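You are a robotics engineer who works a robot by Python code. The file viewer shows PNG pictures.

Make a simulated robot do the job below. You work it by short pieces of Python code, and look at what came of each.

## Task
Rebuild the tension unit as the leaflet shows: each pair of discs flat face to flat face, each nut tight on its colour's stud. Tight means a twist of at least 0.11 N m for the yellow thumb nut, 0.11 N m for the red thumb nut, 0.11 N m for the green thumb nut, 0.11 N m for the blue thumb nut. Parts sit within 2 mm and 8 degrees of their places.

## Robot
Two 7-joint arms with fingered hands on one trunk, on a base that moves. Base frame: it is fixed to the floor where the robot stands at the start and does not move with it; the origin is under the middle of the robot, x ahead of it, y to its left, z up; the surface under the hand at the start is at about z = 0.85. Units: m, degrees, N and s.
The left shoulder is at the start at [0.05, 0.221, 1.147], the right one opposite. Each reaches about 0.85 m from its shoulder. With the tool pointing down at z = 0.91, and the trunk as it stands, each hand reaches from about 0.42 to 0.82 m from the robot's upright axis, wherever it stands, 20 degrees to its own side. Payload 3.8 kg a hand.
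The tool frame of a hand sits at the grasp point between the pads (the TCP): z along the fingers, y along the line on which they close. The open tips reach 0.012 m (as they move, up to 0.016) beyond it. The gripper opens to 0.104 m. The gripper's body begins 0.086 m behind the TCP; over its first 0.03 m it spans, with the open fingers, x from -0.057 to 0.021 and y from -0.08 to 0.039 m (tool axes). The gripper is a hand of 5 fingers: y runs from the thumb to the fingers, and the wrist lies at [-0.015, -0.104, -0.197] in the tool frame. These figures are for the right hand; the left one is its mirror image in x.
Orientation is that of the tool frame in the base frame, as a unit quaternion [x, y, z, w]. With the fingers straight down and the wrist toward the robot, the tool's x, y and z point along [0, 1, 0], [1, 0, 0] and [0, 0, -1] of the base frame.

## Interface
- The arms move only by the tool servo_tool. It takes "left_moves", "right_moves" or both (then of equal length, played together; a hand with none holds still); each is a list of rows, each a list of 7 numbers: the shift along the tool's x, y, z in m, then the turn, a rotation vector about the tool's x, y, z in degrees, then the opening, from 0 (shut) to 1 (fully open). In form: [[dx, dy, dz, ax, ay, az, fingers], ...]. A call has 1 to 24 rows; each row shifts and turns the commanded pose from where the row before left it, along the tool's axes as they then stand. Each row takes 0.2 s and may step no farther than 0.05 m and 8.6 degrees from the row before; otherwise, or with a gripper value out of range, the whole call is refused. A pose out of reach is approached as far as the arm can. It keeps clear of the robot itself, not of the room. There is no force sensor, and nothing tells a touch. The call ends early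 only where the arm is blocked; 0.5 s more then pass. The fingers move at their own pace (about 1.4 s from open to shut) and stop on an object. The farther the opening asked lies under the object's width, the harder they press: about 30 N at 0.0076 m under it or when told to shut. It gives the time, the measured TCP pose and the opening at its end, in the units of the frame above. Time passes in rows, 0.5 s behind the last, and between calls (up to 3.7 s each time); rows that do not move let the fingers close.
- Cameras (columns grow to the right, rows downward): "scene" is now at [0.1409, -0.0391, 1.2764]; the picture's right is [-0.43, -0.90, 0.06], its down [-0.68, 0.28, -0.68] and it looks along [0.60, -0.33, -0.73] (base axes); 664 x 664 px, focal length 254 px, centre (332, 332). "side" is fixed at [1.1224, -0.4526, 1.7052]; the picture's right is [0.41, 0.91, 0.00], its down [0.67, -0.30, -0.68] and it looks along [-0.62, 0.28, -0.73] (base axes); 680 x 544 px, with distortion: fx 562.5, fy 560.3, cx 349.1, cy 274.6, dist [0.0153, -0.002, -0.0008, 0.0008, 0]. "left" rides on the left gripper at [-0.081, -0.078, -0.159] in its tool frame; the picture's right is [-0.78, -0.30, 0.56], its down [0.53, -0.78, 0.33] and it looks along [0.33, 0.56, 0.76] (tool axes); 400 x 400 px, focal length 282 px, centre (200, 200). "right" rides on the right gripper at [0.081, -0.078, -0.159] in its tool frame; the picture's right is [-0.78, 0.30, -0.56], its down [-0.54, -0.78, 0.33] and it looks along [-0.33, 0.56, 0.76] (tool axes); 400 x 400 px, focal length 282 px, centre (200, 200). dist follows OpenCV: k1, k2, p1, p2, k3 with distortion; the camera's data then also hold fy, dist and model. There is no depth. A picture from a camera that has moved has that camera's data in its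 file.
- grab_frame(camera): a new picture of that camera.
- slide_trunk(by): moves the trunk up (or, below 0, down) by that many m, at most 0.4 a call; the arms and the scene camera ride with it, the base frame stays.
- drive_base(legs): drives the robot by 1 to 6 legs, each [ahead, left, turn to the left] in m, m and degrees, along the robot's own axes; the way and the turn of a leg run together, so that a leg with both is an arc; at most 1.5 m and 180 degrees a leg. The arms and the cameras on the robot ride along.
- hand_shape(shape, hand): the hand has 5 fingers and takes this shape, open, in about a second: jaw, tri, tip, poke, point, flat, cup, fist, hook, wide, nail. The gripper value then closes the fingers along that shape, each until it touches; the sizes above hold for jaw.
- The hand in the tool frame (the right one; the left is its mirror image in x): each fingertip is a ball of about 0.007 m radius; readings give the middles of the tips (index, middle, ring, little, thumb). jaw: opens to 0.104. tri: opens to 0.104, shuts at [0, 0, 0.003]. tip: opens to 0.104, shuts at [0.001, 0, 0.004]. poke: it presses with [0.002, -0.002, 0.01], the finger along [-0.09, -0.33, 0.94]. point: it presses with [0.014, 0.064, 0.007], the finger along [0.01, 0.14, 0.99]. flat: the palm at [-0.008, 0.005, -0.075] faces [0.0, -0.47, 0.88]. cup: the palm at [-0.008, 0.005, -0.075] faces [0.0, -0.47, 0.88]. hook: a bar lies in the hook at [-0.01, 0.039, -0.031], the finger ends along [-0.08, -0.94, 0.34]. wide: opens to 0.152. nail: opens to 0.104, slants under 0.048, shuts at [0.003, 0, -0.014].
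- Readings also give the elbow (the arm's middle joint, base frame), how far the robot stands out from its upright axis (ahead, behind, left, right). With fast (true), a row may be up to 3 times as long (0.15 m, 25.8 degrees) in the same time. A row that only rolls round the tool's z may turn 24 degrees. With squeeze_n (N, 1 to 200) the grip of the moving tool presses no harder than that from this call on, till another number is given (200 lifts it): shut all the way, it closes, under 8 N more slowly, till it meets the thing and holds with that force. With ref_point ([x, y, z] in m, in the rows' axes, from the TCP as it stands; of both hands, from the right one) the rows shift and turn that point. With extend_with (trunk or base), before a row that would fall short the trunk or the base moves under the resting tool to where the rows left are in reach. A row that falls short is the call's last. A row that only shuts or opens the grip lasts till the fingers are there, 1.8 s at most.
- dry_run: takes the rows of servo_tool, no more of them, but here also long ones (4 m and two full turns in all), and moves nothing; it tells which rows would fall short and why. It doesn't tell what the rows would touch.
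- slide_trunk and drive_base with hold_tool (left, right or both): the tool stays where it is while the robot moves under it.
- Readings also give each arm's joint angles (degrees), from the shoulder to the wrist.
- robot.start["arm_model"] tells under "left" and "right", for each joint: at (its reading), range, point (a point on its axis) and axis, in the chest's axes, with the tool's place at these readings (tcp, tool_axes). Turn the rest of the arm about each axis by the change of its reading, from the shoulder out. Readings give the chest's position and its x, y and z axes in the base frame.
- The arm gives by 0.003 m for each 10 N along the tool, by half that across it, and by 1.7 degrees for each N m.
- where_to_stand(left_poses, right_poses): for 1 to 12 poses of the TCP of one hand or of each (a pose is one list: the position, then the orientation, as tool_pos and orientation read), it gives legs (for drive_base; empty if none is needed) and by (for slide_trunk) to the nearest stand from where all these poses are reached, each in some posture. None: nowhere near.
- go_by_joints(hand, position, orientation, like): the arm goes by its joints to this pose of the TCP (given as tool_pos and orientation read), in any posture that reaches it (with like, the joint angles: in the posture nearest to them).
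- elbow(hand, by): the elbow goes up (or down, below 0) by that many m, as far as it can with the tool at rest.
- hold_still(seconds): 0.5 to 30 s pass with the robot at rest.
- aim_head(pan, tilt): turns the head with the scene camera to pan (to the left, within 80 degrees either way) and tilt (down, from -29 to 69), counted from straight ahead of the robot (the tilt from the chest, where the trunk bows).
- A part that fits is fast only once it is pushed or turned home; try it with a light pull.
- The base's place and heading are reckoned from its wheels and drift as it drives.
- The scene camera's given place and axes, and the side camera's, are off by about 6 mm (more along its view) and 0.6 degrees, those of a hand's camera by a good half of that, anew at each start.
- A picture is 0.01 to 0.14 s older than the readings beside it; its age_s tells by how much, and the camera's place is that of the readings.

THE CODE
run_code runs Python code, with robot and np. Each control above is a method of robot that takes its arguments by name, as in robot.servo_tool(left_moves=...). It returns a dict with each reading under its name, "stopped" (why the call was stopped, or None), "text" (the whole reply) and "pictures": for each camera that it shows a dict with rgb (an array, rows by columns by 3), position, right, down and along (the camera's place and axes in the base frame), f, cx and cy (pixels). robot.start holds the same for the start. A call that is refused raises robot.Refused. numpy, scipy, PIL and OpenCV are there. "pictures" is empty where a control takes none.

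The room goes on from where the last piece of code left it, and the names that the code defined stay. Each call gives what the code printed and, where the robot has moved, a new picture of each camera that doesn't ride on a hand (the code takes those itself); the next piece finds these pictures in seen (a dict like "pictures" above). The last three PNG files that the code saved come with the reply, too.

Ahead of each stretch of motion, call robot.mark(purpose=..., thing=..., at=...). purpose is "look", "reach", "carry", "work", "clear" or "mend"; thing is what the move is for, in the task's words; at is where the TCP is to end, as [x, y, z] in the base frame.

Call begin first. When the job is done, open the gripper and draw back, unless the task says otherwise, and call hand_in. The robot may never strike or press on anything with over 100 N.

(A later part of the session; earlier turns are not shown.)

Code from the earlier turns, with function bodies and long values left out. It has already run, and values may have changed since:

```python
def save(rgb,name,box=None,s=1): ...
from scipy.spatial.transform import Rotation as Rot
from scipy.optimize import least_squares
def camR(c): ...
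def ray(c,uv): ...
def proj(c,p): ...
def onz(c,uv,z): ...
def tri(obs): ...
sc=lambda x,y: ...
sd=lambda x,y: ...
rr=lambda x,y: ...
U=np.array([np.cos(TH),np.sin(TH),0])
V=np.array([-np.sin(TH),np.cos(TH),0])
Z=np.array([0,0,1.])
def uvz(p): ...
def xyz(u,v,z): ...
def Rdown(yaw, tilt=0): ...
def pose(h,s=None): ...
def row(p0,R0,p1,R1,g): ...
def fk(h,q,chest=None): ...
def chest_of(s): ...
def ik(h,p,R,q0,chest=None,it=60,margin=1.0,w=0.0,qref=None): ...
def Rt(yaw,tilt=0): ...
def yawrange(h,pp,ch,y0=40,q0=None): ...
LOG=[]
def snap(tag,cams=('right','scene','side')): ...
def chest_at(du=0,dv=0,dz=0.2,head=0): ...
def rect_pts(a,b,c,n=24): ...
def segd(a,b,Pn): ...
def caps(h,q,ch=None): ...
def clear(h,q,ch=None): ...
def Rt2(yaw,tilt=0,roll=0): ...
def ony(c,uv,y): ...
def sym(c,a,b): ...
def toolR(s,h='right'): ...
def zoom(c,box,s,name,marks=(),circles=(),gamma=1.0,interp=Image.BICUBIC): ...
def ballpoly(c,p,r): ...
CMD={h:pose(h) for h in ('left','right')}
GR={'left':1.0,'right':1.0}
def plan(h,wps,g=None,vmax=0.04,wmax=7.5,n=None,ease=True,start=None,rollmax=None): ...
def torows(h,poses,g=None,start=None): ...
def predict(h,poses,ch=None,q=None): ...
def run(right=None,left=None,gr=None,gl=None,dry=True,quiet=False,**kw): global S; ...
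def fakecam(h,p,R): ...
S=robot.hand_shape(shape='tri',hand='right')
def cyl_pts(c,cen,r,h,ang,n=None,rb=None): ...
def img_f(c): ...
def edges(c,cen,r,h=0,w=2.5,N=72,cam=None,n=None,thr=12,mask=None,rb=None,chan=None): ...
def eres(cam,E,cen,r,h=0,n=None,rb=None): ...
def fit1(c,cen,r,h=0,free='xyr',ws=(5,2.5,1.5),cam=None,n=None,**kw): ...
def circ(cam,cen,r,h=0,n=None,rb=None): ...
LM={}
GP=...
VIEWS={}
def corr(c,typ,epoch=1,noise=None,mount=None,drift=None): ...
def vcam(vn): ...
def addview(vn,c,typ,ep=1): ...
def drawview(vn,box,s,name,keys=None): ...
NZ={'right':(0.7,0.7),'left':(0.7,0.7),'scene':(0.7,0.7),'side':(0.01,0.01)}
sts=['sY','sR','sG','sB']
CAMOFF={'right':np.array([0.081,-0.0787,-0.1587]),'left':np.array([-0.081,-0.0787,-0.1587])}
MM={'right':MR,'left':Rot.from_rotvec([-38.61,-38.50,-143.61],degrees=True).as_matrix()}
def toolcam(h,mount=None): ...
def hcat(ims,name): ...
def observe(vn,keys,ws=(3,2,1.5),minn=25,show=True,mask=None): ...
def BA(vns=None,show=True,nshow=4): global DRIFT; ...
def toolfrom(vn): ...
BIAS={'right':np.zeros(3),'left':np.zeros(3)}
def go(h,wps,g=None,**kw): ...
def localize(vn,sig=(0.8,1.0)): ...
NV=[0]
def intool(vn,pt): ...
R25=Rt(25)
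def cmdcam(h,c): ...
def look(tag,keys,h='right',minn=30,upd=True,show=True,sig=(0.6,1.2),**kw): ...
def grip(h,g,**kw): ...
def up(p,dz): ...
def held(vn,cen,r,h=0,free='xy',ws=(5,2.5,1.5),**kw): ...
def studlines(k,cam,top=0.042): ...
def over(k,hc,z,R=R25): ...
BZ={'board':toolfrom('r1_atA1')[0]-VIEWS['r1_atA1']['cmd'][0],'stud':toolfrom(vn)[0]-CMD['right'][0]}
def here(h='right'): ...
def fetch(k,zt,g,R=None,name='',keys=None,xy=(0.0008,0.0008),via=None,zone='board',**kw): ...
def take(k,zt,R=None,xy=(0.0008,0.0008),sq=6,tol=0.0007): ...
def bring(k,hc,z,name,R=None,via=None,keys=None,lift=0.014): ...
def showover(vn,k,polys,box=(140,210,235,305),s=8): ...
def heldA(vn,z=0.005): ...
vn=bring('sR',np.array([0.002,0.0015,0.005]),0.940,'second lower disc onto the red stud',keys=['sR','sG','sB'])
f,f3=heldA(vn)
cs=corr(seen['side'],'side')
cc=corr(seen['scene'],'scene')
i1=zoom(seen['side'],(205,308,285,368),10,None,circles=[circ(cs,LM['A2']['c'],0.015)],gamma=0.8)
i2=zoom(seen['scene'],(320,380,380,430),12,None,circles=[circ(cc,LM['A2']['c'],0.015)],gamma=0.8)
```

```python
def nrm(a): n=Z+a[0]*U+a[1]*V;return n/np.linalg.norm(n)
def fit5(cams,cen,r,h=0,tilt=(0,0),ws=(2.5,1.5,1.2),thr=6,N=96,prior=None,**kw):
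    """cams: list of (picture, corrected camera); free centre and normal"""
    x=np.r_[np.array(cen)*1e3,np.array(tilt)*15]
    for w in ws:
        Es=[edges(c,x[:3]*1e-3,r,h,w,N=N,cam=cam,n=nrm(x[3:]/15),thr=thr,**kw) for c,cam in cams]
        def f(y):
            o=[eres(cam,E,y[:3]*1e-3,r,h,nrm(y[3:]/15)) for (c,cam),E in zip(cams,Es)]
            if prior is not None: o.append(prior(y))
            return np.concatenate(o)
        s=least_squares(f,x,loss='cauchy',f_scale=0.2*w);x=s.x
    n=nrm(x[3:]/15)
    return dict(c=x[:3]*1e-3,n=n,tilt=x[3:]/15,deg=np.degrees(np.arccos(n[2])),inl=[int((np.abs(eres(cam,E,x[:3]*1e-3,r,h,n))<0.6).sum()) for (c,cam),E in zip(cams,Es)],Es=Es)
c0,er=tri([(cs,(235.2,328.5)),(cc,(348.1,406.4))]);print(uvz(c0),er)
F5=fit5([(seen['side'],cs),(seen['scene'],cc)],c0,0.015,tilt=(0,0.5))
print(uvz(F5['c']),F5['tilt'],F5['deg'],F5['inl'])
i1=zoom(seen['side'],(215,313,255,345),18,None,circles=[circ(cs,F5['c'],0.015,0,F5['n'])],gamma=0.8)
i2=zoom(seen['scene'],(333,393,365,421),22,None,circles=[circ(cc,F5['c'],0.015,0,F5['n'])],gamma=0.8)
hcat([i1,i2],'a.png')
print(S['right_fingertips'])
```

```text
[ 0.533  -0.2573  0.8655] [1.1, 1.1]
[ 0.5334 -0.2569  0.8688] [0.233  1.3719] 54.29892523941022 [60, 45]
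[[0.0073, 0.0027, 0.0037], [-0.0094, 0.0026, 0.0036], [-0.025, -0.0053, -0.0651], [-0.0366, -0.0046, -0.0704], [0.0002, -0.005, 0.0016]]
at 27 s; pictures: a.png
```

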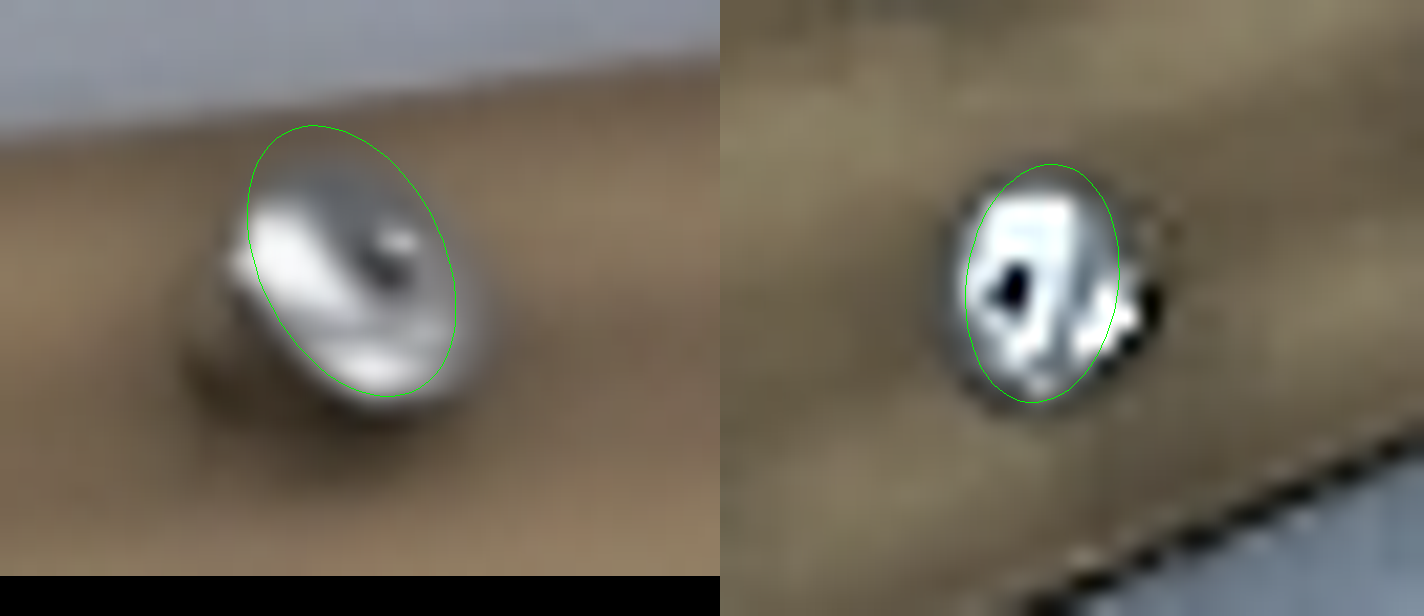

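```python
robot.mark(purpose='mend',thing='second lower disc, leaning on its peg',at=[float(x) for x in np.round(xyz(0.533,-0.257,0.865),3)])
BIAS['right']=BZ['board'].copy();R5=Rt(5)
p0=here()+BIAS['right']
go('right',[(up(p0,0.018),R25),(xyz(0.44,-0.14,0.966),Rt(18)),(xyz(0.50,-0.225,0.945),Rt(8)),(xyz(0.533,-0.257,0.915),R5)],g=1.0)
S=robot.hand_shape(shape='tip',hand='right');GR['right']=1.0
print(S['right_fingertips'])
vn=look('hovA2',['A3','A4','B1','B2','F1','B3'])
drawview(vn,(60,150,340,400),4,'a.png',['A3','A4','B1','B2','F1','B3'])
```

```text
right t 29.9 uvz [ 0.5342 -0.2583  0.9152] err mm [-0.3 -0.5  0.5] deg [ 0.01  0.16 -0.  ] w 0.1019 q [-4.6, 32.2, -10.1, 108.4, 21.5, -59.8, 15.5]
[[0.0004, 0.0576, 0.0027], [-0.0092, -0.0031, -0.045], [-0.0248, -0.0074, -0.0563], [-0.0368, -0.0074, -0.0616], [-0.0002, -0.0592, 0.0019]]
A4 [-1.8  0.1] 71 0.2 | B1 [-2.   0.3] 70 0.16 | B2 [-1.7  0.2] 72 0.22 | F1 [0.5 0.4] 30 0.3 | 
r9_hovA2 noise [ 2.7 -0.7 -0.4 -0.9  3.1 -1. ] tool [ 0.5352 -0.2573  0.9145] bias [ 0.7  0.5 -0.2] rot [-0.05  0.18 -0.05]
at 31 s; pictures: scene, side, a.png
```

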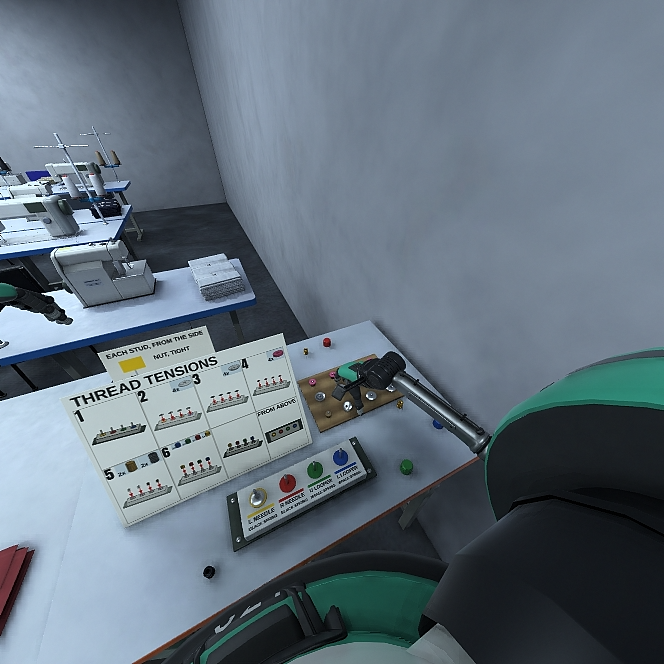

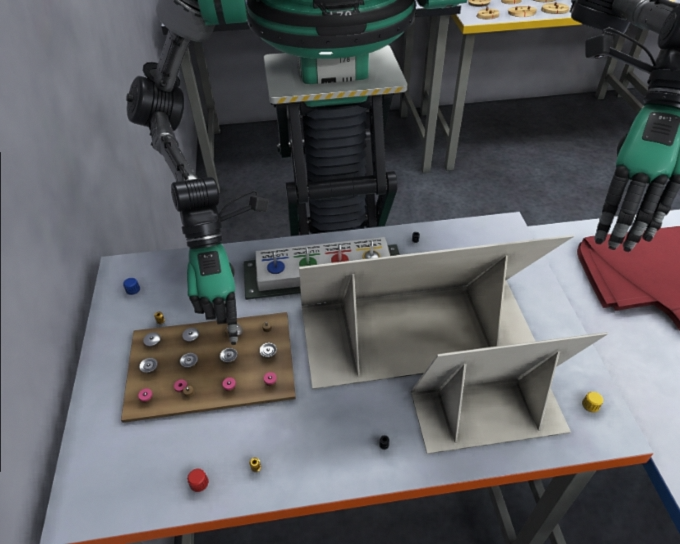

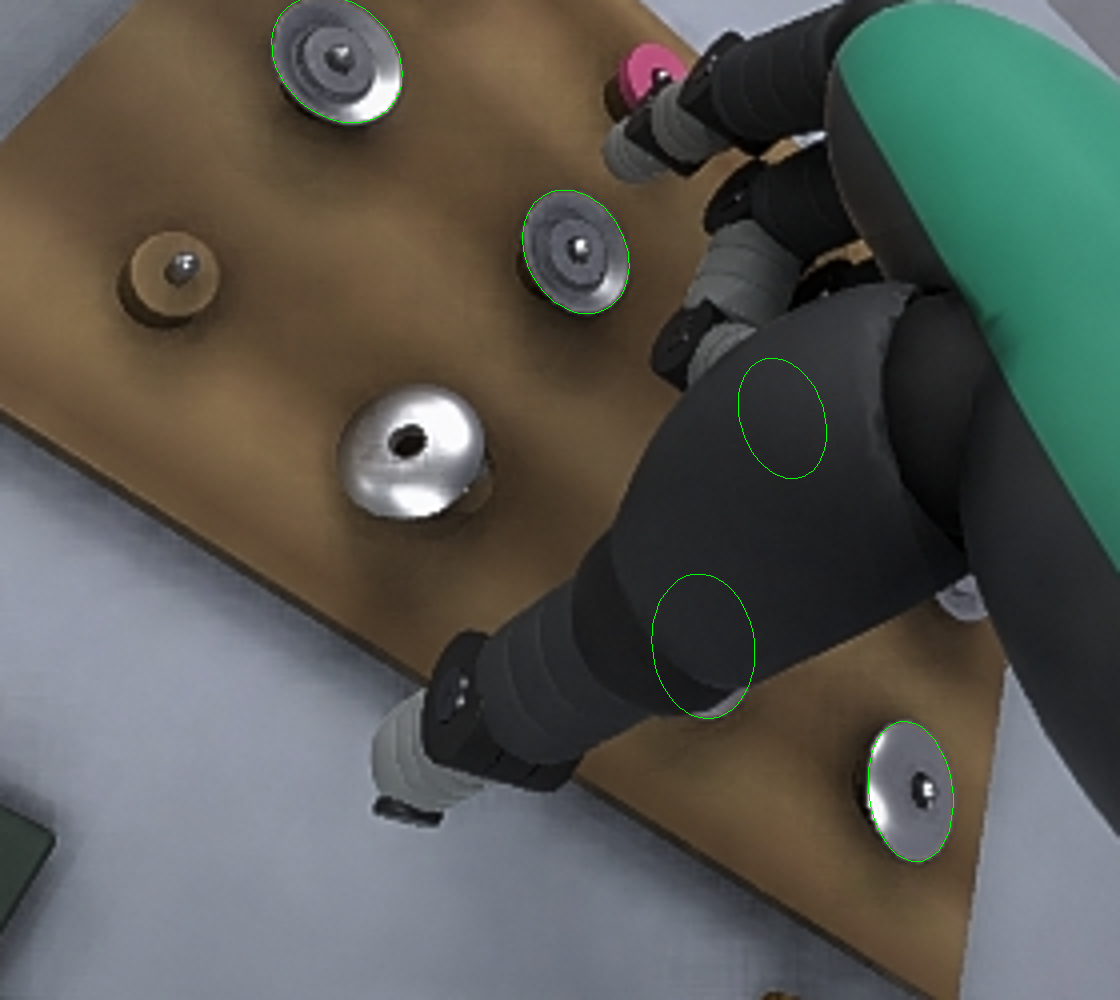

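```python
del VIEWS[vn]['obs']['F1'];localize(vn,(0.8,1.2));cam=vcam(vn);print(VIEWS[vn]['noise'])
c0=onz(cam,(60+413/4,150+452/4),0.866)
for t0 in [(0.2,0.6),(0.0,0.7),(0.3,0.8)]:
    F5=fit5([(VIEWS[vn]['c'],cam)],c0,0.015,tilt=t0,ws=(3,2,1.5,1.2),prior=lambda y:[(y[2]-866)/2.0])
    print(uvz(F5['c']),F5['tilt'],F5['deg'],F5['inl'])
hole=F5['c']+0.0038*F5['n']
i1=zoom(VIEWS[vn]['c'],(135,235,195,295),12,None,circles=[circ(cam,F5['c'],0.015,0,F5['n']),circ(cam,hole,0.004,0,F5['n']),circ(cam,LM['A2']['c'],0.009,0.01)],gamma=0.7)
s0=LOG[-1][2]
sidep=VIEWS['side']['c']
i2=zoom(seen['scene'],(333,393,365,421),22,None,circles=[circ(corr(seen['scene'],'scene'),F5['c'],0.015,0,F5['n'])],gamma=0.8)
hcat([i1,i2],'a.png')
print('lowest rim point z',F5['c'][2]-0.015*np.sin(np.radians(F5['deg'])))
# board top from the empty pedestal and the board's edge
fp=fit1(VIEWS[vn]['c'],LM['A1']['c'],0.009,0,free='xyr',cam=cam,ws=(2,1.5),thr=5);print('pedestal',uvz(fp['c']),fp['r'],uvz(LM['A1']['c']))
```

```text
[ 1.7356 -0.769  -0.0692  0.3075 -0.3118 -0.345 ]
[ 0.5353 -0.257   0.8617] [0.1634 0.7579] 37.78749921948618 [73]
[ 0.5351 -0.2568  0.8623] [0.1686 0.7712] 38.2890529646531 [74]
[ 0.5338 -0.257   0.8635] [0.3329 0.9569] 45.37443371599549 [58]
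lowest rim point z 0.8528699443922368
pedestal [ 0.5362 -0.1976  0.8668] 0.008222762238601923 [ 0.5367 -0.198   0.8668]
at 31 s; pictures: a.png
```

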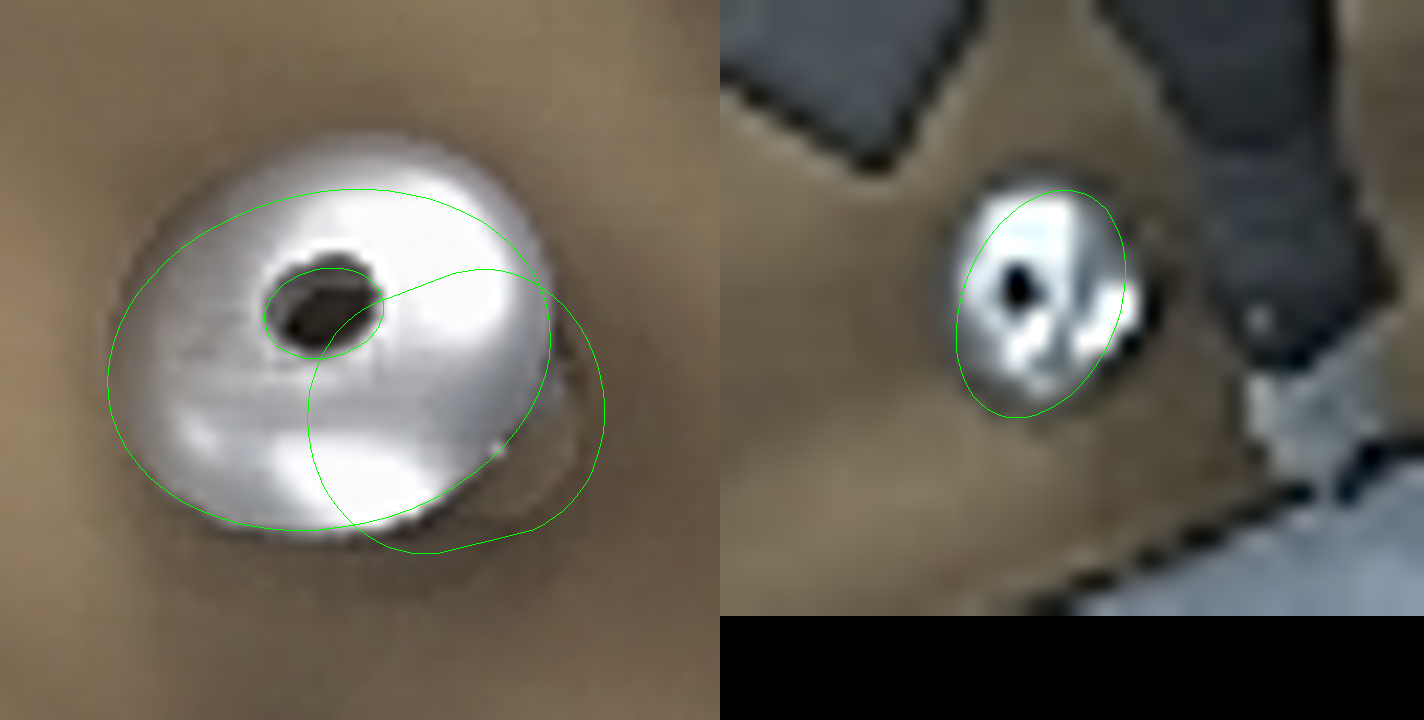

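```python
rp=np.array([(110,350),(135,265),(200,195),(290,145),(370,130),(450,150),(520,210),(552,300),(545,375),(500,450),(430,505),(330,537),(230,528),(150,470),(115,410)])/12+[135,235]
def raydist(cam,uv,cen,n,r):
    o,d=ray(cam,uv);t=((cen-o)@n)/(d@n);return np.linalg.norm(o+t*d-cen)-r
cc=corr(seen['scene'],'scene')
def ff(y):
    cen=y[:3]*1e-3;n=nrm(y[3:5]);hole=cen+y[5]*1e-3*n
    return np.r_[[raydist(cam,u,cen,n,0.015)/0.0003 for u in rp],(proj(cam,hole)-(np.array([325,305])/12+[135,235]))/0.4,
      (proj(cc,hole)-(np.array([1019-720,286])/22+[333,393]))/0.5,(proj(cs,hole)-(np.array([392,262])/18+[215,313]))/0.6,(y[5]-4)/0.5]
s=least_squares(ff,np.r_[c0*1e3,0.2,0.6,4]);y=s.x;cen=y[:3]*1e-3;n=nrm(y[3:5])
print(uvz(cen),y[3:],np.degrees(np.arccos(n[2])),'az',np.degrees(np.arctan2(y[4],y[3])),s.fun.round(1),'low',cen[2]-0.015*np.sqrt(1-n[2]**2))
i1=zoom(VIEWS[vn]['c'],(135,235,195,295),12,None,circles=[circ(cam,cen,0.015,0,n),circ(cam,cen+0.004*n,0.004,0,n),circ(cam,LM['A2']['c'],0.008,0.01)],gamma=0.7)
i2=zoom(seen['scene'],(333,393,365,421),22,None,circles=[circ(cc,cen,0.015,0,n)],gamma=0.8)
hcat([i1,i2],'a.png');FD=(cen,n)
```

```text
[ 0.5341 -0.2554  0.8662] [-0.0217  0.8762  3.6708] 41.23300762968989 az 91.41549454825856 [ 0.4  0.5 -0.9 -0.4  0.9  0.4 -0.3 -0.4  0.4  0.1 -0.3 -0.4  0.2 -0.2  0.6 -0.5 -0.6 -0.5  0.3 -0.2 -0.2 -0.7] low 0.8563385313395638
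at 31 s; pictures: a.png
```

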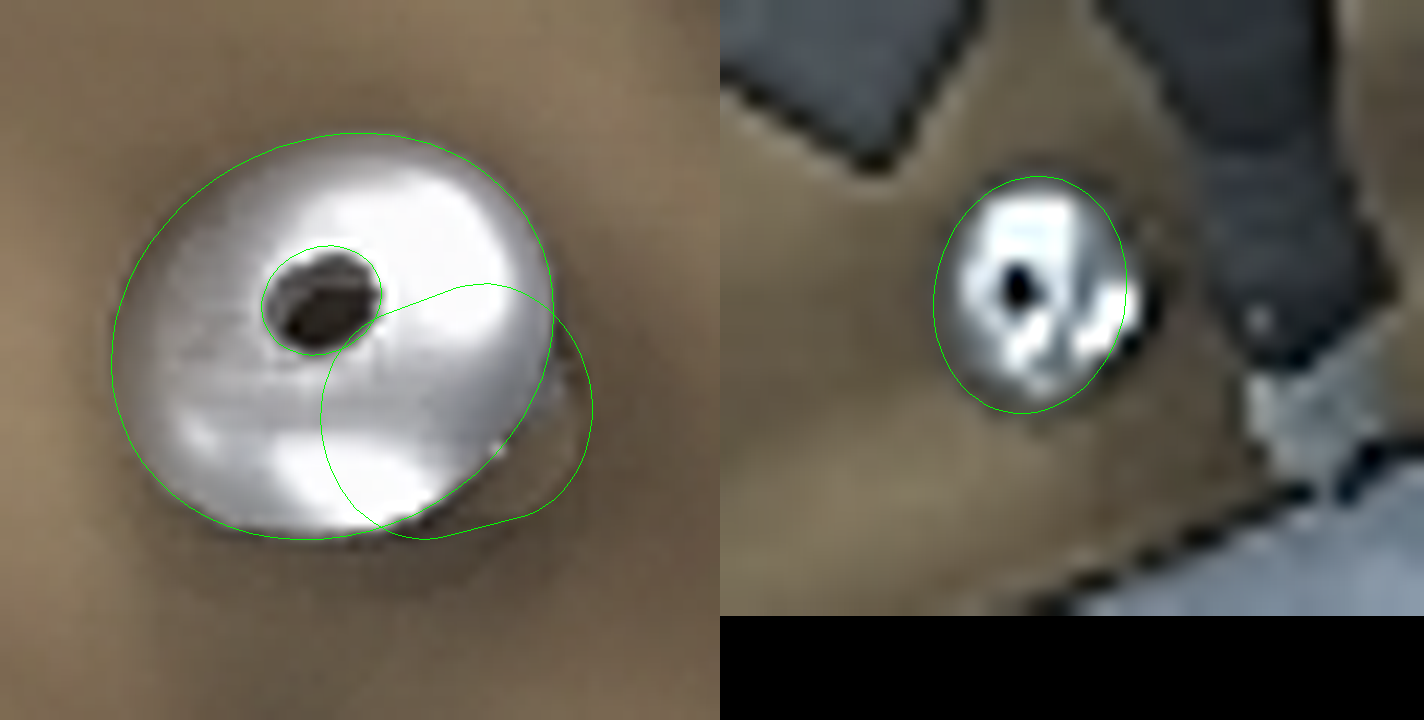

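```python
BIAS['right']=toolfrom(vn)[0]-CMD['right'][0];print(uvz(BIAS['right'])*1e3)
def lean(R,deg,axis=U): return Rot.from_rotvec(np.radians(deg)*axis).as_matrix()@R
Rl=lean(Rt(1),-25);cen,n=FD
gp=cen+0.0008*n
t=gp-Rl@np.array([0.0003,-0.0005,0.0035])
go('right',[(t+np.array([0,0,0.022]),lean(Rt(2),-20)),(t,Rl)],g=0.41,vmax=0.012,wmax=6)
print(S['right_fingertips'])
vn=look('atFD',['B1','B2','A3','A4','B3','F1'],sig=(1,1.5))
cam=vcam(vn);print('disc in tool',intool(vn,cen))
zoom(VIEWS[vn]['c'],(100,130,330,360),5,'a.png',circles=[circ(cam,cen,0.015,0,n)]+[circ(cam,LM[k]['c'],0.015) for k in ['B1','B2','A3']],gamma=0.8)
```

```text
[0.3813 0.5694 0.2309]
right t 34.6 uvz [ 0.5332 -0.2524  0.8707] err mm [-1.1  1.9  0.8] deg [-0.2  -0.19 -0.05] w 0.0419 q [-0.1, 23.3, -24.7, 100.6, -17.3, -67.2, 25.6]
[[0.0004, 0.0261, 0.0041], [-0.0096, -0.0039, -0.0472], [-0.024, -0.0057, -0.055], [-0.0368, -0.0074, -0.0616], [-0.0002, -0.0289, 0.0023]]
B1 [-1.  -1.8] 50 0.29 | A4 [ 0.9 -2.6] 37 0.23 | F1 [-2.  -1.1] 64 0.12 | 
r10_atFD noise [ 0.6  2.5  0.4  1.  -4.4 -3.5] tool [ 0.5345 -0.2512  0.8705] bias [0.2 3.1 0.6] rot [ 0.06 -0.25 -0.2 ]
disc in tool [-0.0021 -0.0004  0.0057]
at 35 s; pictures: scene, side, a.png
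```

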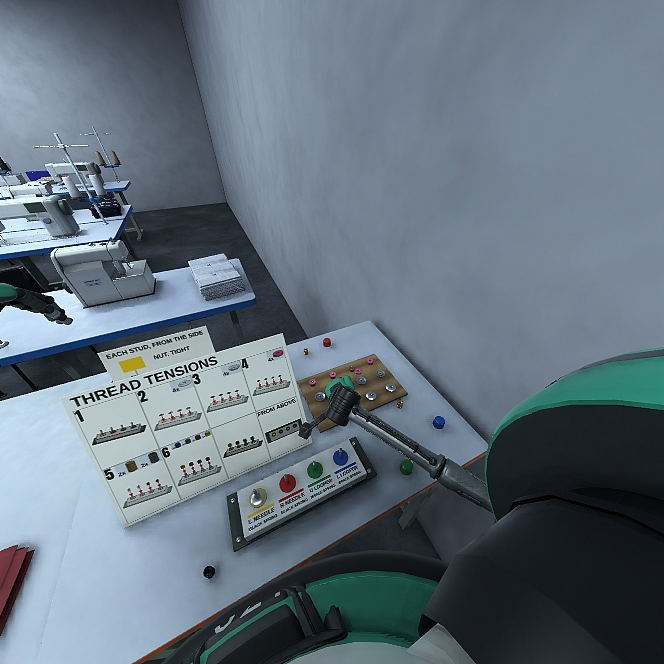

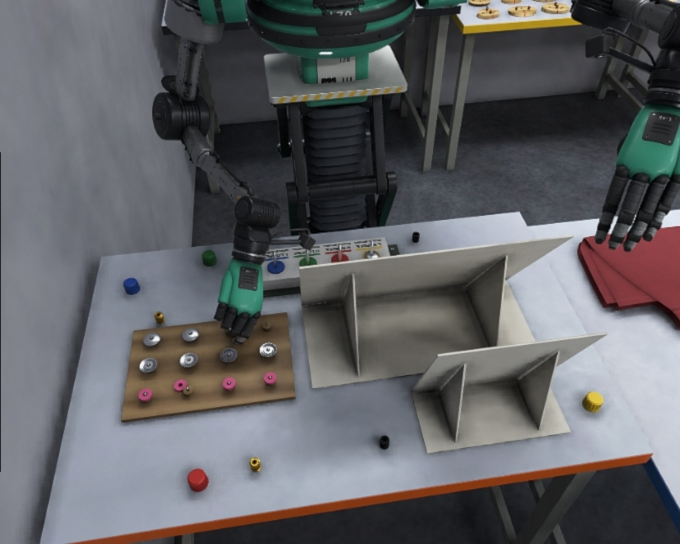

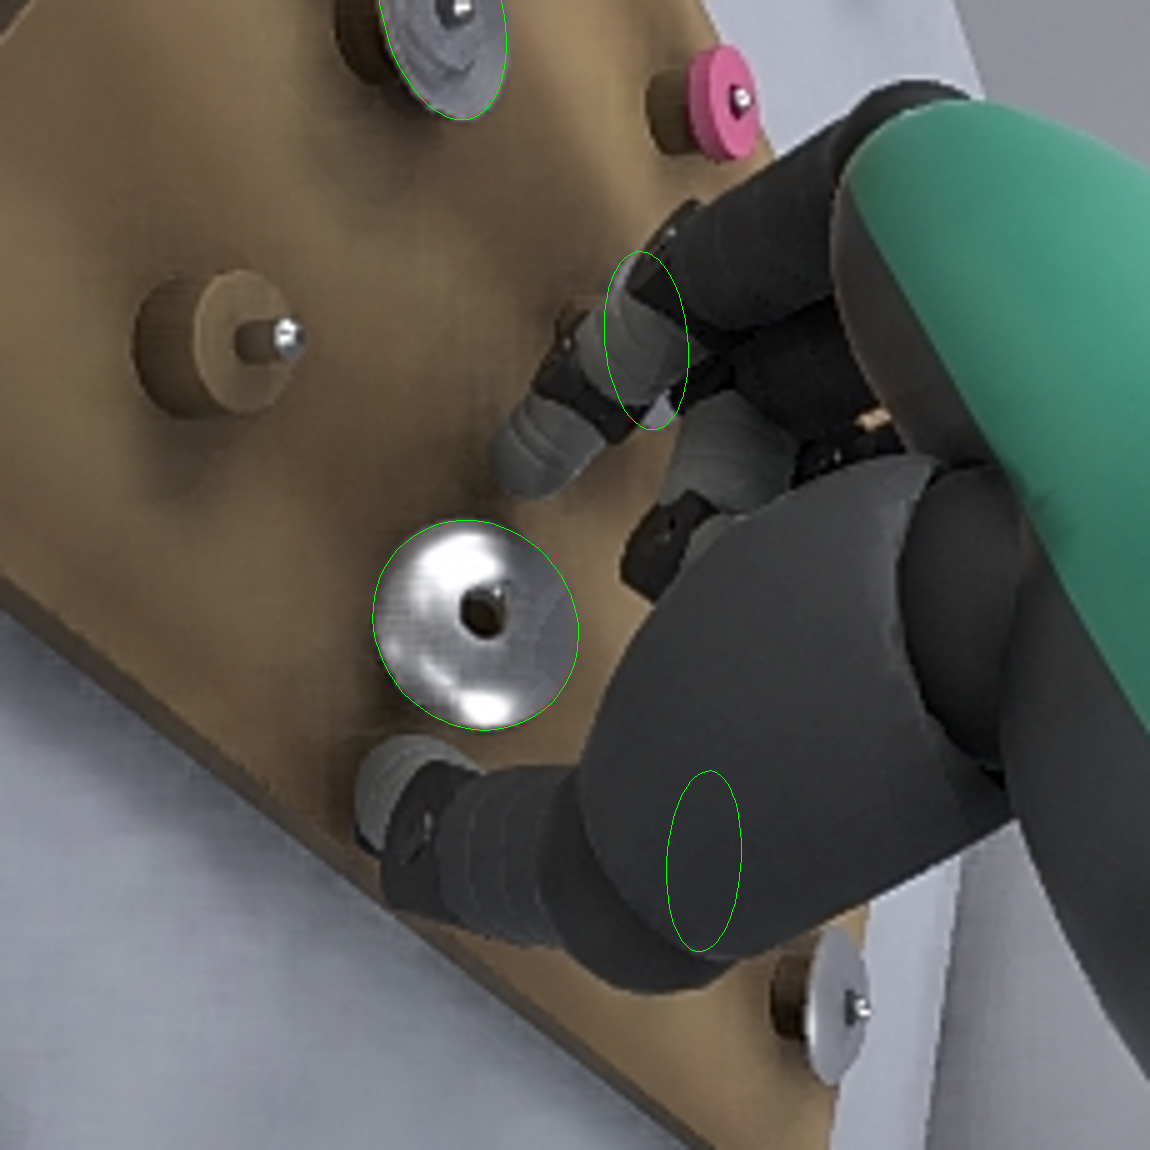

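```python
VIEWS['r_hov']['S']=LOG[3][1];VIEWS['r_hov']['cmd']=(xyz(0.536,-0.196,0.95),Rt(25))
for i,nm in enumerate(['r_start','r_up','r_drove']): VIEWS[nm]['S']=LOG[i][1]
def rebase(vn):
    v=VIEWS[vn];h=v['typ'];p,R=pose(h,v['S'])
    if 'cmd' in v:
        Rc=v['cmd'][1];R=Rot.from_rotvec(0.5*Rot.from_matrix(R@Rc.T).as_rotvec()).as_matrix()@Rc
    Rc=R@MM[h];v['c']=dict(v['c']);v['c'].update(position=p+R@CAMOFF[h],right=Rc[:,0],down=Rc[:,1],along=Rc[:,2]);v['noise']=np.zeros(6)
for k in ['r5_downY','r6_relY']: VIEWS.pop(k,None)
for k,v in VIEWS.items():
    if v['typ']=='right': rebase(k)
NZ['right']=(0.6,1.2)
BA(nshow=12)
for k in LM: print(k,uvz(LM[k]['c']),end='; ')
print()
for k,v in VIEWS.items():
    if 'cmd' in v: print(k,'bias',(uvz(toolfrom(k)[0]-v['cmd'][0])*1e3).round(1))
print('A1 in tool',intool('r1_atA1',LM['A1']['c']),'A2 in tool',intool('r7_atA2',LM['A2']['c']))
```

```text
rms 0.35 drift [-0.1 -0.6 -1.8]
right [ 0.4  1.4 -2.9  3.2 -6.  -1.3] +- [0.7 0.7 1.  1.5 1.1 1.2]
left [0. 0. 0. 0. 0. 0.] +- [2.5 2.5 2.5 4.5 4.5 4.5]
scene [  1.8  -5.   -6.4 -16.6  -1.7   4.4] +- [1.2 1.3 1.2 1.5 1.5 1.4]
side [-1.9  3.6 -2.3  1.7 -0.6  6.4] +- [2.5 3.  2.  2.8 2.4 1.7]
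A [868.39  14.96] +- [0.99 0.05]; B [871.66  15.08] +- [0.98 0.06]; F [873.26  10.66] +- [0.99 0.08]; F3 [863.51  10.65] +- [1.01 0.15]; S [889.54  17.99] +- [1.06 0.06]; 
r_hov [ 0.3  0.4 -0.9 -2.  -1.   1.4]
s_start [-0.6  0.2 -0.2  0.2  0.4  0.2]
s_up [ 0.8  0.1  0.1  0.3 -0.3 -0.2]
s_drove [-0.3 -0.2  0.3 -0.4  0.1 -0.1]
side [ 0. -0. -0. -0.  0. -0.]
r1_atA1 [ 0.2  0.2 -0.6  0.5  0.2  0.2]
r3_overY [-0.3 -0.4  0.9 -1.1  0.4  0.3]
r4_tipY [ 0.9 -0.8 -0.5  0.2 -0.4  0.8]
r7_atA2 [-0.5  0.3 -0.2  0.8  0.4 -1.1]
r8_oversR [-0.3 -0.7  0.3 -0.4  0.4 -0.4]
r9_hovA2 [ 0.2  0.6 -0.3  0.3  0.7  0.5]
r10_atFD [ 0.4  0.3  0.1  0.7 -1.4 -0.9]
A1 [ 0.5339 -0.1973  0.8684]; B1 [ 0.5938 -0.1974  0.8717]; F1 [ 0.654  -0.1978  0.8733]; A2 [ 0.5333 -0.2674  0.8684]; B2 [ 0.5932 -0.2675  0.8717]; F2 [ 0.6534 -0.268   0.8733]; A3 [ 0.5327 -0.3374  0.8684]; B3 [ 0.5925 -0.3376  0.8717]; F3 [ 0.6368 -0.3527  0.8635]; A4 [ 0.5322 -0.4075  0.8684]; B4 [ 0.5919 -0.4075  0.8717]; F4 [ 0.6522 -0.4081  0.8733]; sY [0.4052 0.0259 0.8895]; sR [ 0.4048 -0.0391  0.8895]; sG [ 0.4043 -0.1039  0.8895]; sB [ 0.4038 -0.1688  0.8895]; 
r_hov bias [-0.7  1.9 -0.5]
r1_atA1 bias [-1.1  1.8 -1.4]
r3_overY bias [-1.7  1.   0.2]
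r4_tipY bias [-1.1  0.3 -0.5]
r7_atA2 bias [-2.5  1.6  0.3]
r8_oversR bias [-2.5  0.1  0.2]
r9_hovA2 bias [-0.4  0.5  0.2]
r10_atFD bias [-0.8  2.4  0.8]
A1 in tool [ 0.0004 -0.0009  0.0041] A2 in tool [0.0008 0.0004 0.0054]
at 35 s; pictures: none, as the robot has not moved
```

```python
cam9=vcam('r9_hovA2');cam=vcam(vn)
cen=FD[0]+xyz(-0.0025,0.0005,0.0016);n=FD[1]
E=edges(VIEWS[vn]['c'],cen,0.015,0,2.5,cam=cam,n=n,thr=8,N=96)
def ff(y):
    cen=y[:3]*1e-3;n=nrm(y[3:5])
    return np.r_[[raydist(cam9,u,cen,n,0.015)/0.0003 for u in rp],eres(cam,E,cen,0.015,0,n)/0.5]
s=least_squares(ff,np.r_[cen*1e3,0,0.87],loss='cauchy');cen=s.x[:3]*1e-3;n=nrm(s.x[3:]);FD=(cen,n)
print(uvz(cen),s.x[3:],np.degrees(np.arccos(n[2])),'in tool',intool(vn,cen),len(E))
BIAS['right']=toolfrom(vn)[0]-CMD['right'][0]
t=cen+0.0008*n-Rl@np.array([0.0002,-0.001,0.0033])-BIAS['right']
print('move',uvz(t-here())*1e3)
run([(t,Rl),(t,Rl)],gr=[0.41,0.0],squeeze_n=6,dry=False)
print(S['right_fingertips'])
def look(tag,keys,h='right',minn=30,upd=True,show=True,sig=(0.7,1.2),**kw):
    c=robot.grab_frame(camera=h)['pictures'][h];NV[0]+=1;vn=f'{h[0]}{NV[0]}_{tag}'
    addview(vn,c,h);VIEWS[vn]['S']=S;VIEWS[vn]['cmd']=CMD[h];rebase(vn)
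    observe(vn,keys,minn=minn,show=show,**kw);localize(vn,sig)
    p,R=toolfrom(vn)
    if show: print(vn,'noise',VIEWS[vn]['noise'].round(1),'tool',uvz(p),'bias',(uvz(p-CMD[h][0])*1e3).round(1),'rot',Rot.from_matrix(R@CMD[h][1].T).as_rotvec(degrees=True).round(2))
    if upd: BIAS[h]=p-CMD[h][0]
    return vn
vn=look('heldFD',['B1','A4','F1'])
cam=vcam(vn)
zoom(VIEWS[vn]['c'],(140,195,260,315),8,'a.png',circles=[circ(cam,cen,0.015,0,n)],gamma=0.8)
```

```text
[ 0.5317 -0.2551  0.8676] [0.003  0.8283] 39.63504590292241 in tool [-0.0015 -0.0018  0.0042] 75
move [-0.7359 -1.443   0.576 ]
right t 35.5 uvz [ 0.5316 -0.2551  0.8712] err mm [-1.9  0.7  0.7] deg [-0.09 -0.1   0.02] w 0.0347 q [-0.3, 23.5, -24.5, 100.8, -17.0, -67.2, 25.4]
[[0.0003, 0.0235, 0.0035], [-0.0096, -0.0039, -0.0472], [-0.0247, -0.0069, -0.0557], [-0.0368, -0.0074, -0.0616], [-0.0005, -0.0226, 0.0027]]
B1 [-0.1 -1.9] 55 0.34 | A4 [-0.9 -1.4] 40 0.25 | F1 [-0.3 -1.7] 72 0.14 | 
r11_heldFD noise [ 0.7  1.4 -0.6 -1.9 -0.6  1.4] tool [ 0.5323 -0.2535  0.8709] bias [-1.2  2.2  0.5] rot [-0.15 -0.09  0.09]
at 36 s; pictures: scene, side, a.png
```

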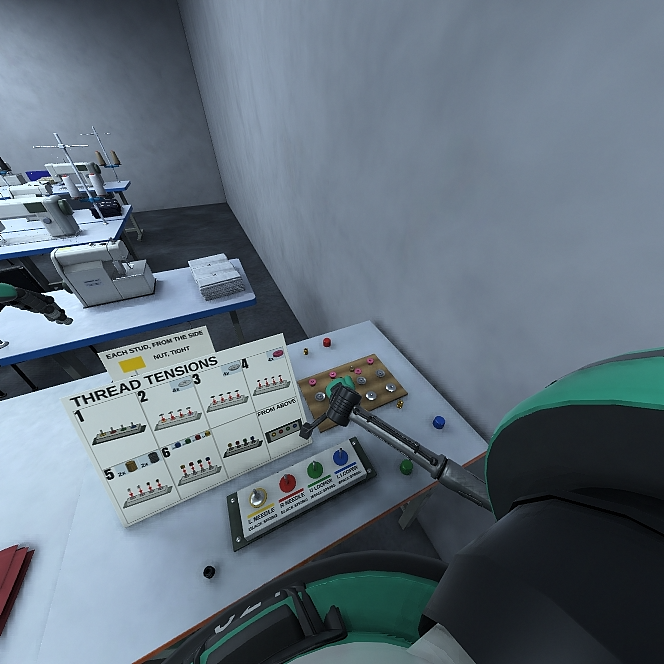

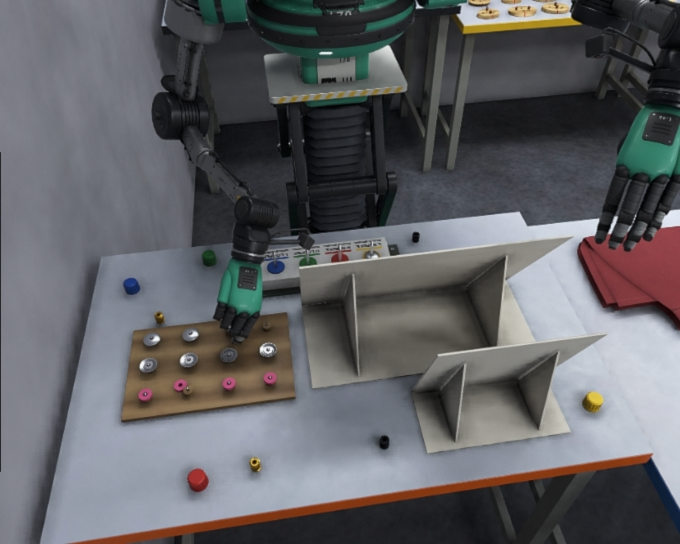

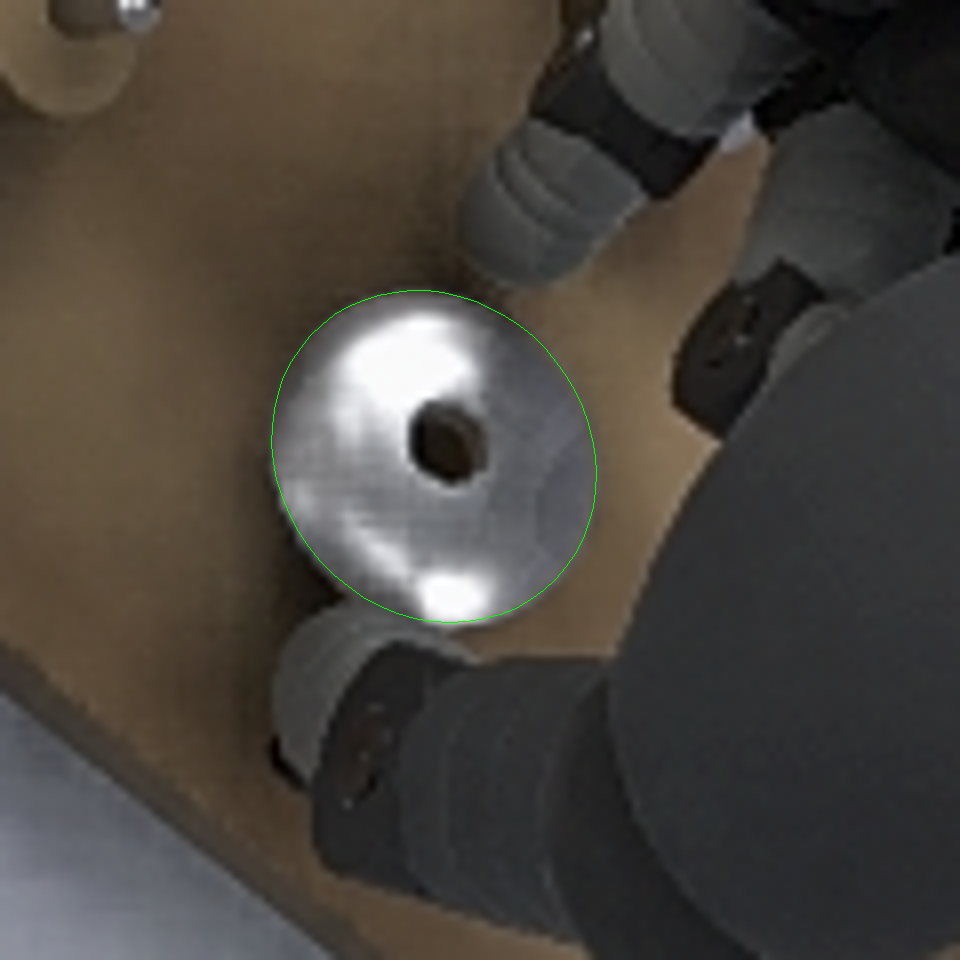

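```python
def shut(h='right',g=0.0,**kw):
    global S
    S=robot.servo_tool(**{h+'_moves':[[0,0,0,0,0,0,g]]},**kw);GR[h]=g
    print('t',S['time_s'],'w',S[h+'_gripper_width'],S[h+'_fingertips'][0],S[h+'_fingertips'][1],S[h+'_fingertips'][4],S['stopped'])
shut(squeeze_n=6)
vn=look('heldFD',['B1','A4','F1'])
cam=vcam(vn)
zoom(VIEWS[vn]['c'],(140,195,260,315),8,'a.png',circles=[circ(cam,cen,0.015,0,n)],gamma=0.8)
```

```text
t 36.5 w 0.0211 [0.0003, 0.0131, 0.0027] [-0.0091, -0.0037, -0.0492] [0.0009, -0.0121, 0.0008] None
B1 [-0.2 -1.9] 51 0.26 | A4 [-0.7 -1.9] 40 0.25 | F1 [-0.4 -1.6] 71 0.13 | 
r12_heldFD noise [ 0.7  1.4 -0.5 -1.1 -1.1  1.1] tool [ 0.5323 -0.2537  0.8707] bias [-1.2  2.   0.3] rot [-0.19 -0.1   0.07]
at 36 s; pictures: scene, side, a.png
```

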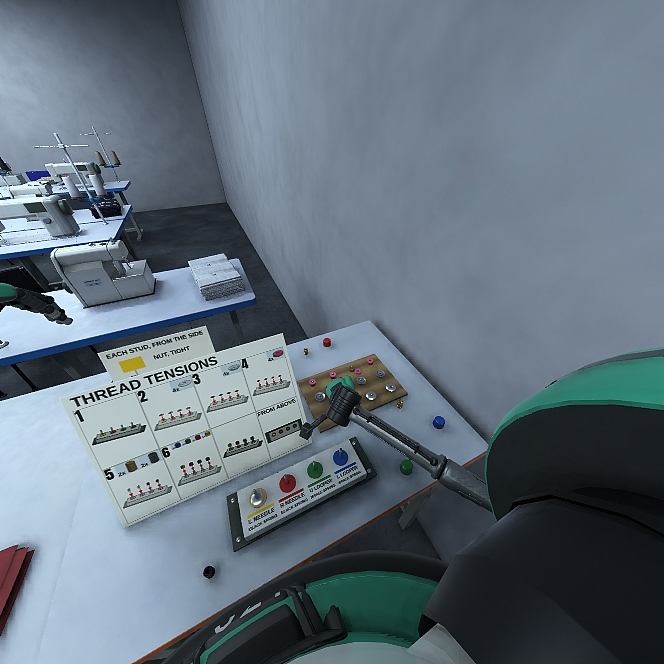

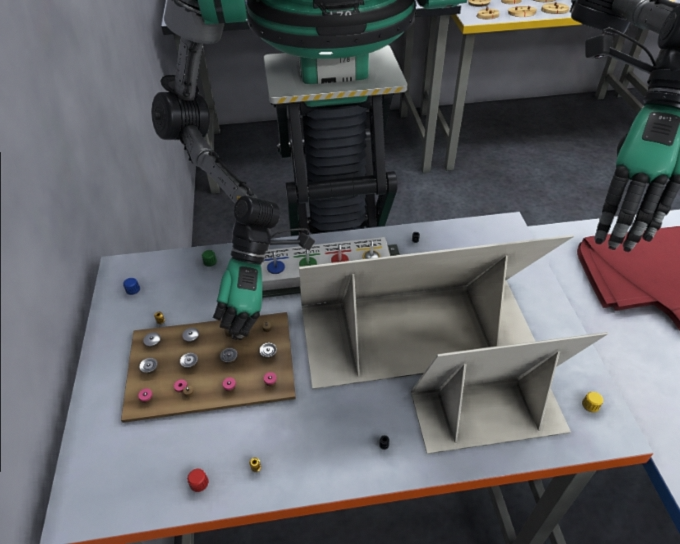

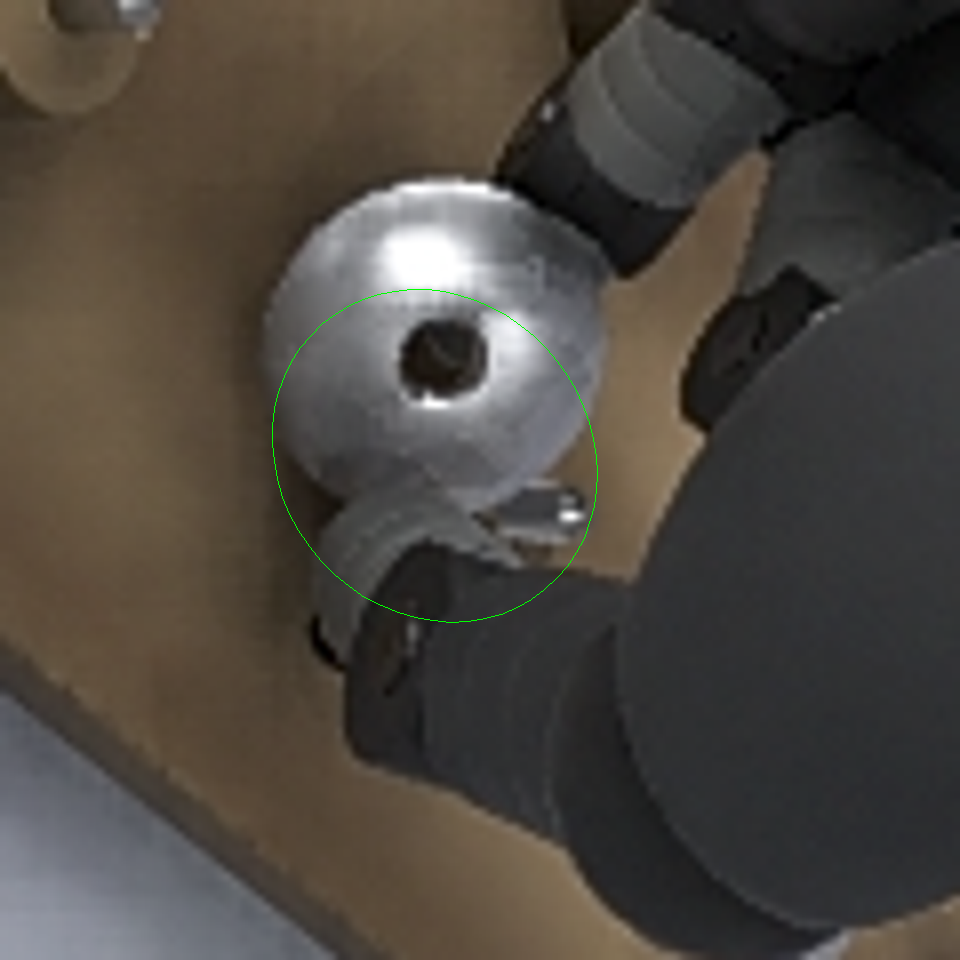

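```python
tc=toolcam('right')
def onx(uv,x=0.0003): o,d=ray(tc,uv);return o+d*(x-o[0])/d[0]
px8=lambda x,y:(140+x/8,195+y/8)
print('before: tip',onx(px8(530,222)),'dip',onx(px8(622,125)),'mid',onx(px8(690,55)))
print('thumb pad end',onx(px8(350,675)),'ip',onx(px8(450,730)))
cam=vcam(vn)
rp2=np.array([(265,335),(290,260),(360,200),(440,180),(500,185),(560,215),(605,300),(600,380),(560,460),(490,505),(300,455),(272,400)])/8+[140,195]
def ff(y):
    c_=y[:3]*1e-3;n_=nrm(y[3:5])
    return np.r_[[raydist(cam,u,c_,n_,0.015)/0.0003 for u in rp2],(proj(cam,c_+0.0038*n_)-np.array(px8(444,359)))/0.3]
s=least_squares(ff,np.r_[cen*1e3+[0,0,5],-0.5,0.8]);c2=s.x[:3]*1e-3;n2=nrm(s.x[3:5]);p,R=toolfrom(vn)
print(uvz(c2),s.x[3:],'tool',intool(vn,c2),R.T@n2,s.fun.round(1))
i1=zoom(seen['side'],(205,290,275,360),11,None,gamma=0.6);i2=zoom(seen['scene'],(315,370,375,430),13,None,gamma=0.6);hcat([i1,i2],'a.png')
vn=look('heldFD2',['B1','A4','F1'])
zoom(VIEWS[vn]['c'],(140,175,280,315),8,'b.png',circles=[circ(cam,c2,0.015,0,n2)]+[ballpoly(tc,np.array(t),0.007) for t in np.array(S['right_fingertips'])[[0,4]]],gamma=0.6)
```

```text
before: tip [0.0003 0.0227 0.001 ] dip [ 0.0003  0.0297 -0.0101] mid [ 0.0003  0.0345 -0.018 ]
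thumb pad end [ 0.0003 -0.0217  0.0046] ip [ 0.0003 -0.0285 -0.0145]
[ 0.5373 -0.2474  0.8698] [-0.9156  0.6469] tool [ 0.006   0.0051 -0.0018] [ 0.1175 -0.6052 -0.7873] [ 0.   0.4 -0.7 -1.   0.2  1.5  0.1 -1.1  0.4  0.3  0.1 -0.3  0.5  0.3]
B1 [-0.2 -1.9] 51 0.27 | A4 [-0.7 -1.9] 40 0.25 | F1 [-0.5 -1.6] 72 0.14 | 
r13_heldFD2 noise [ 0.7  1.4 -0.4 -0.9 -1.   1.1] tool [ 0.5323 -0.2537  0.8708] bias [-1.2  2.   0.3] rot [-0.18 -0.1   0.07]
at 36 s; pictures: a.png, b.png
```

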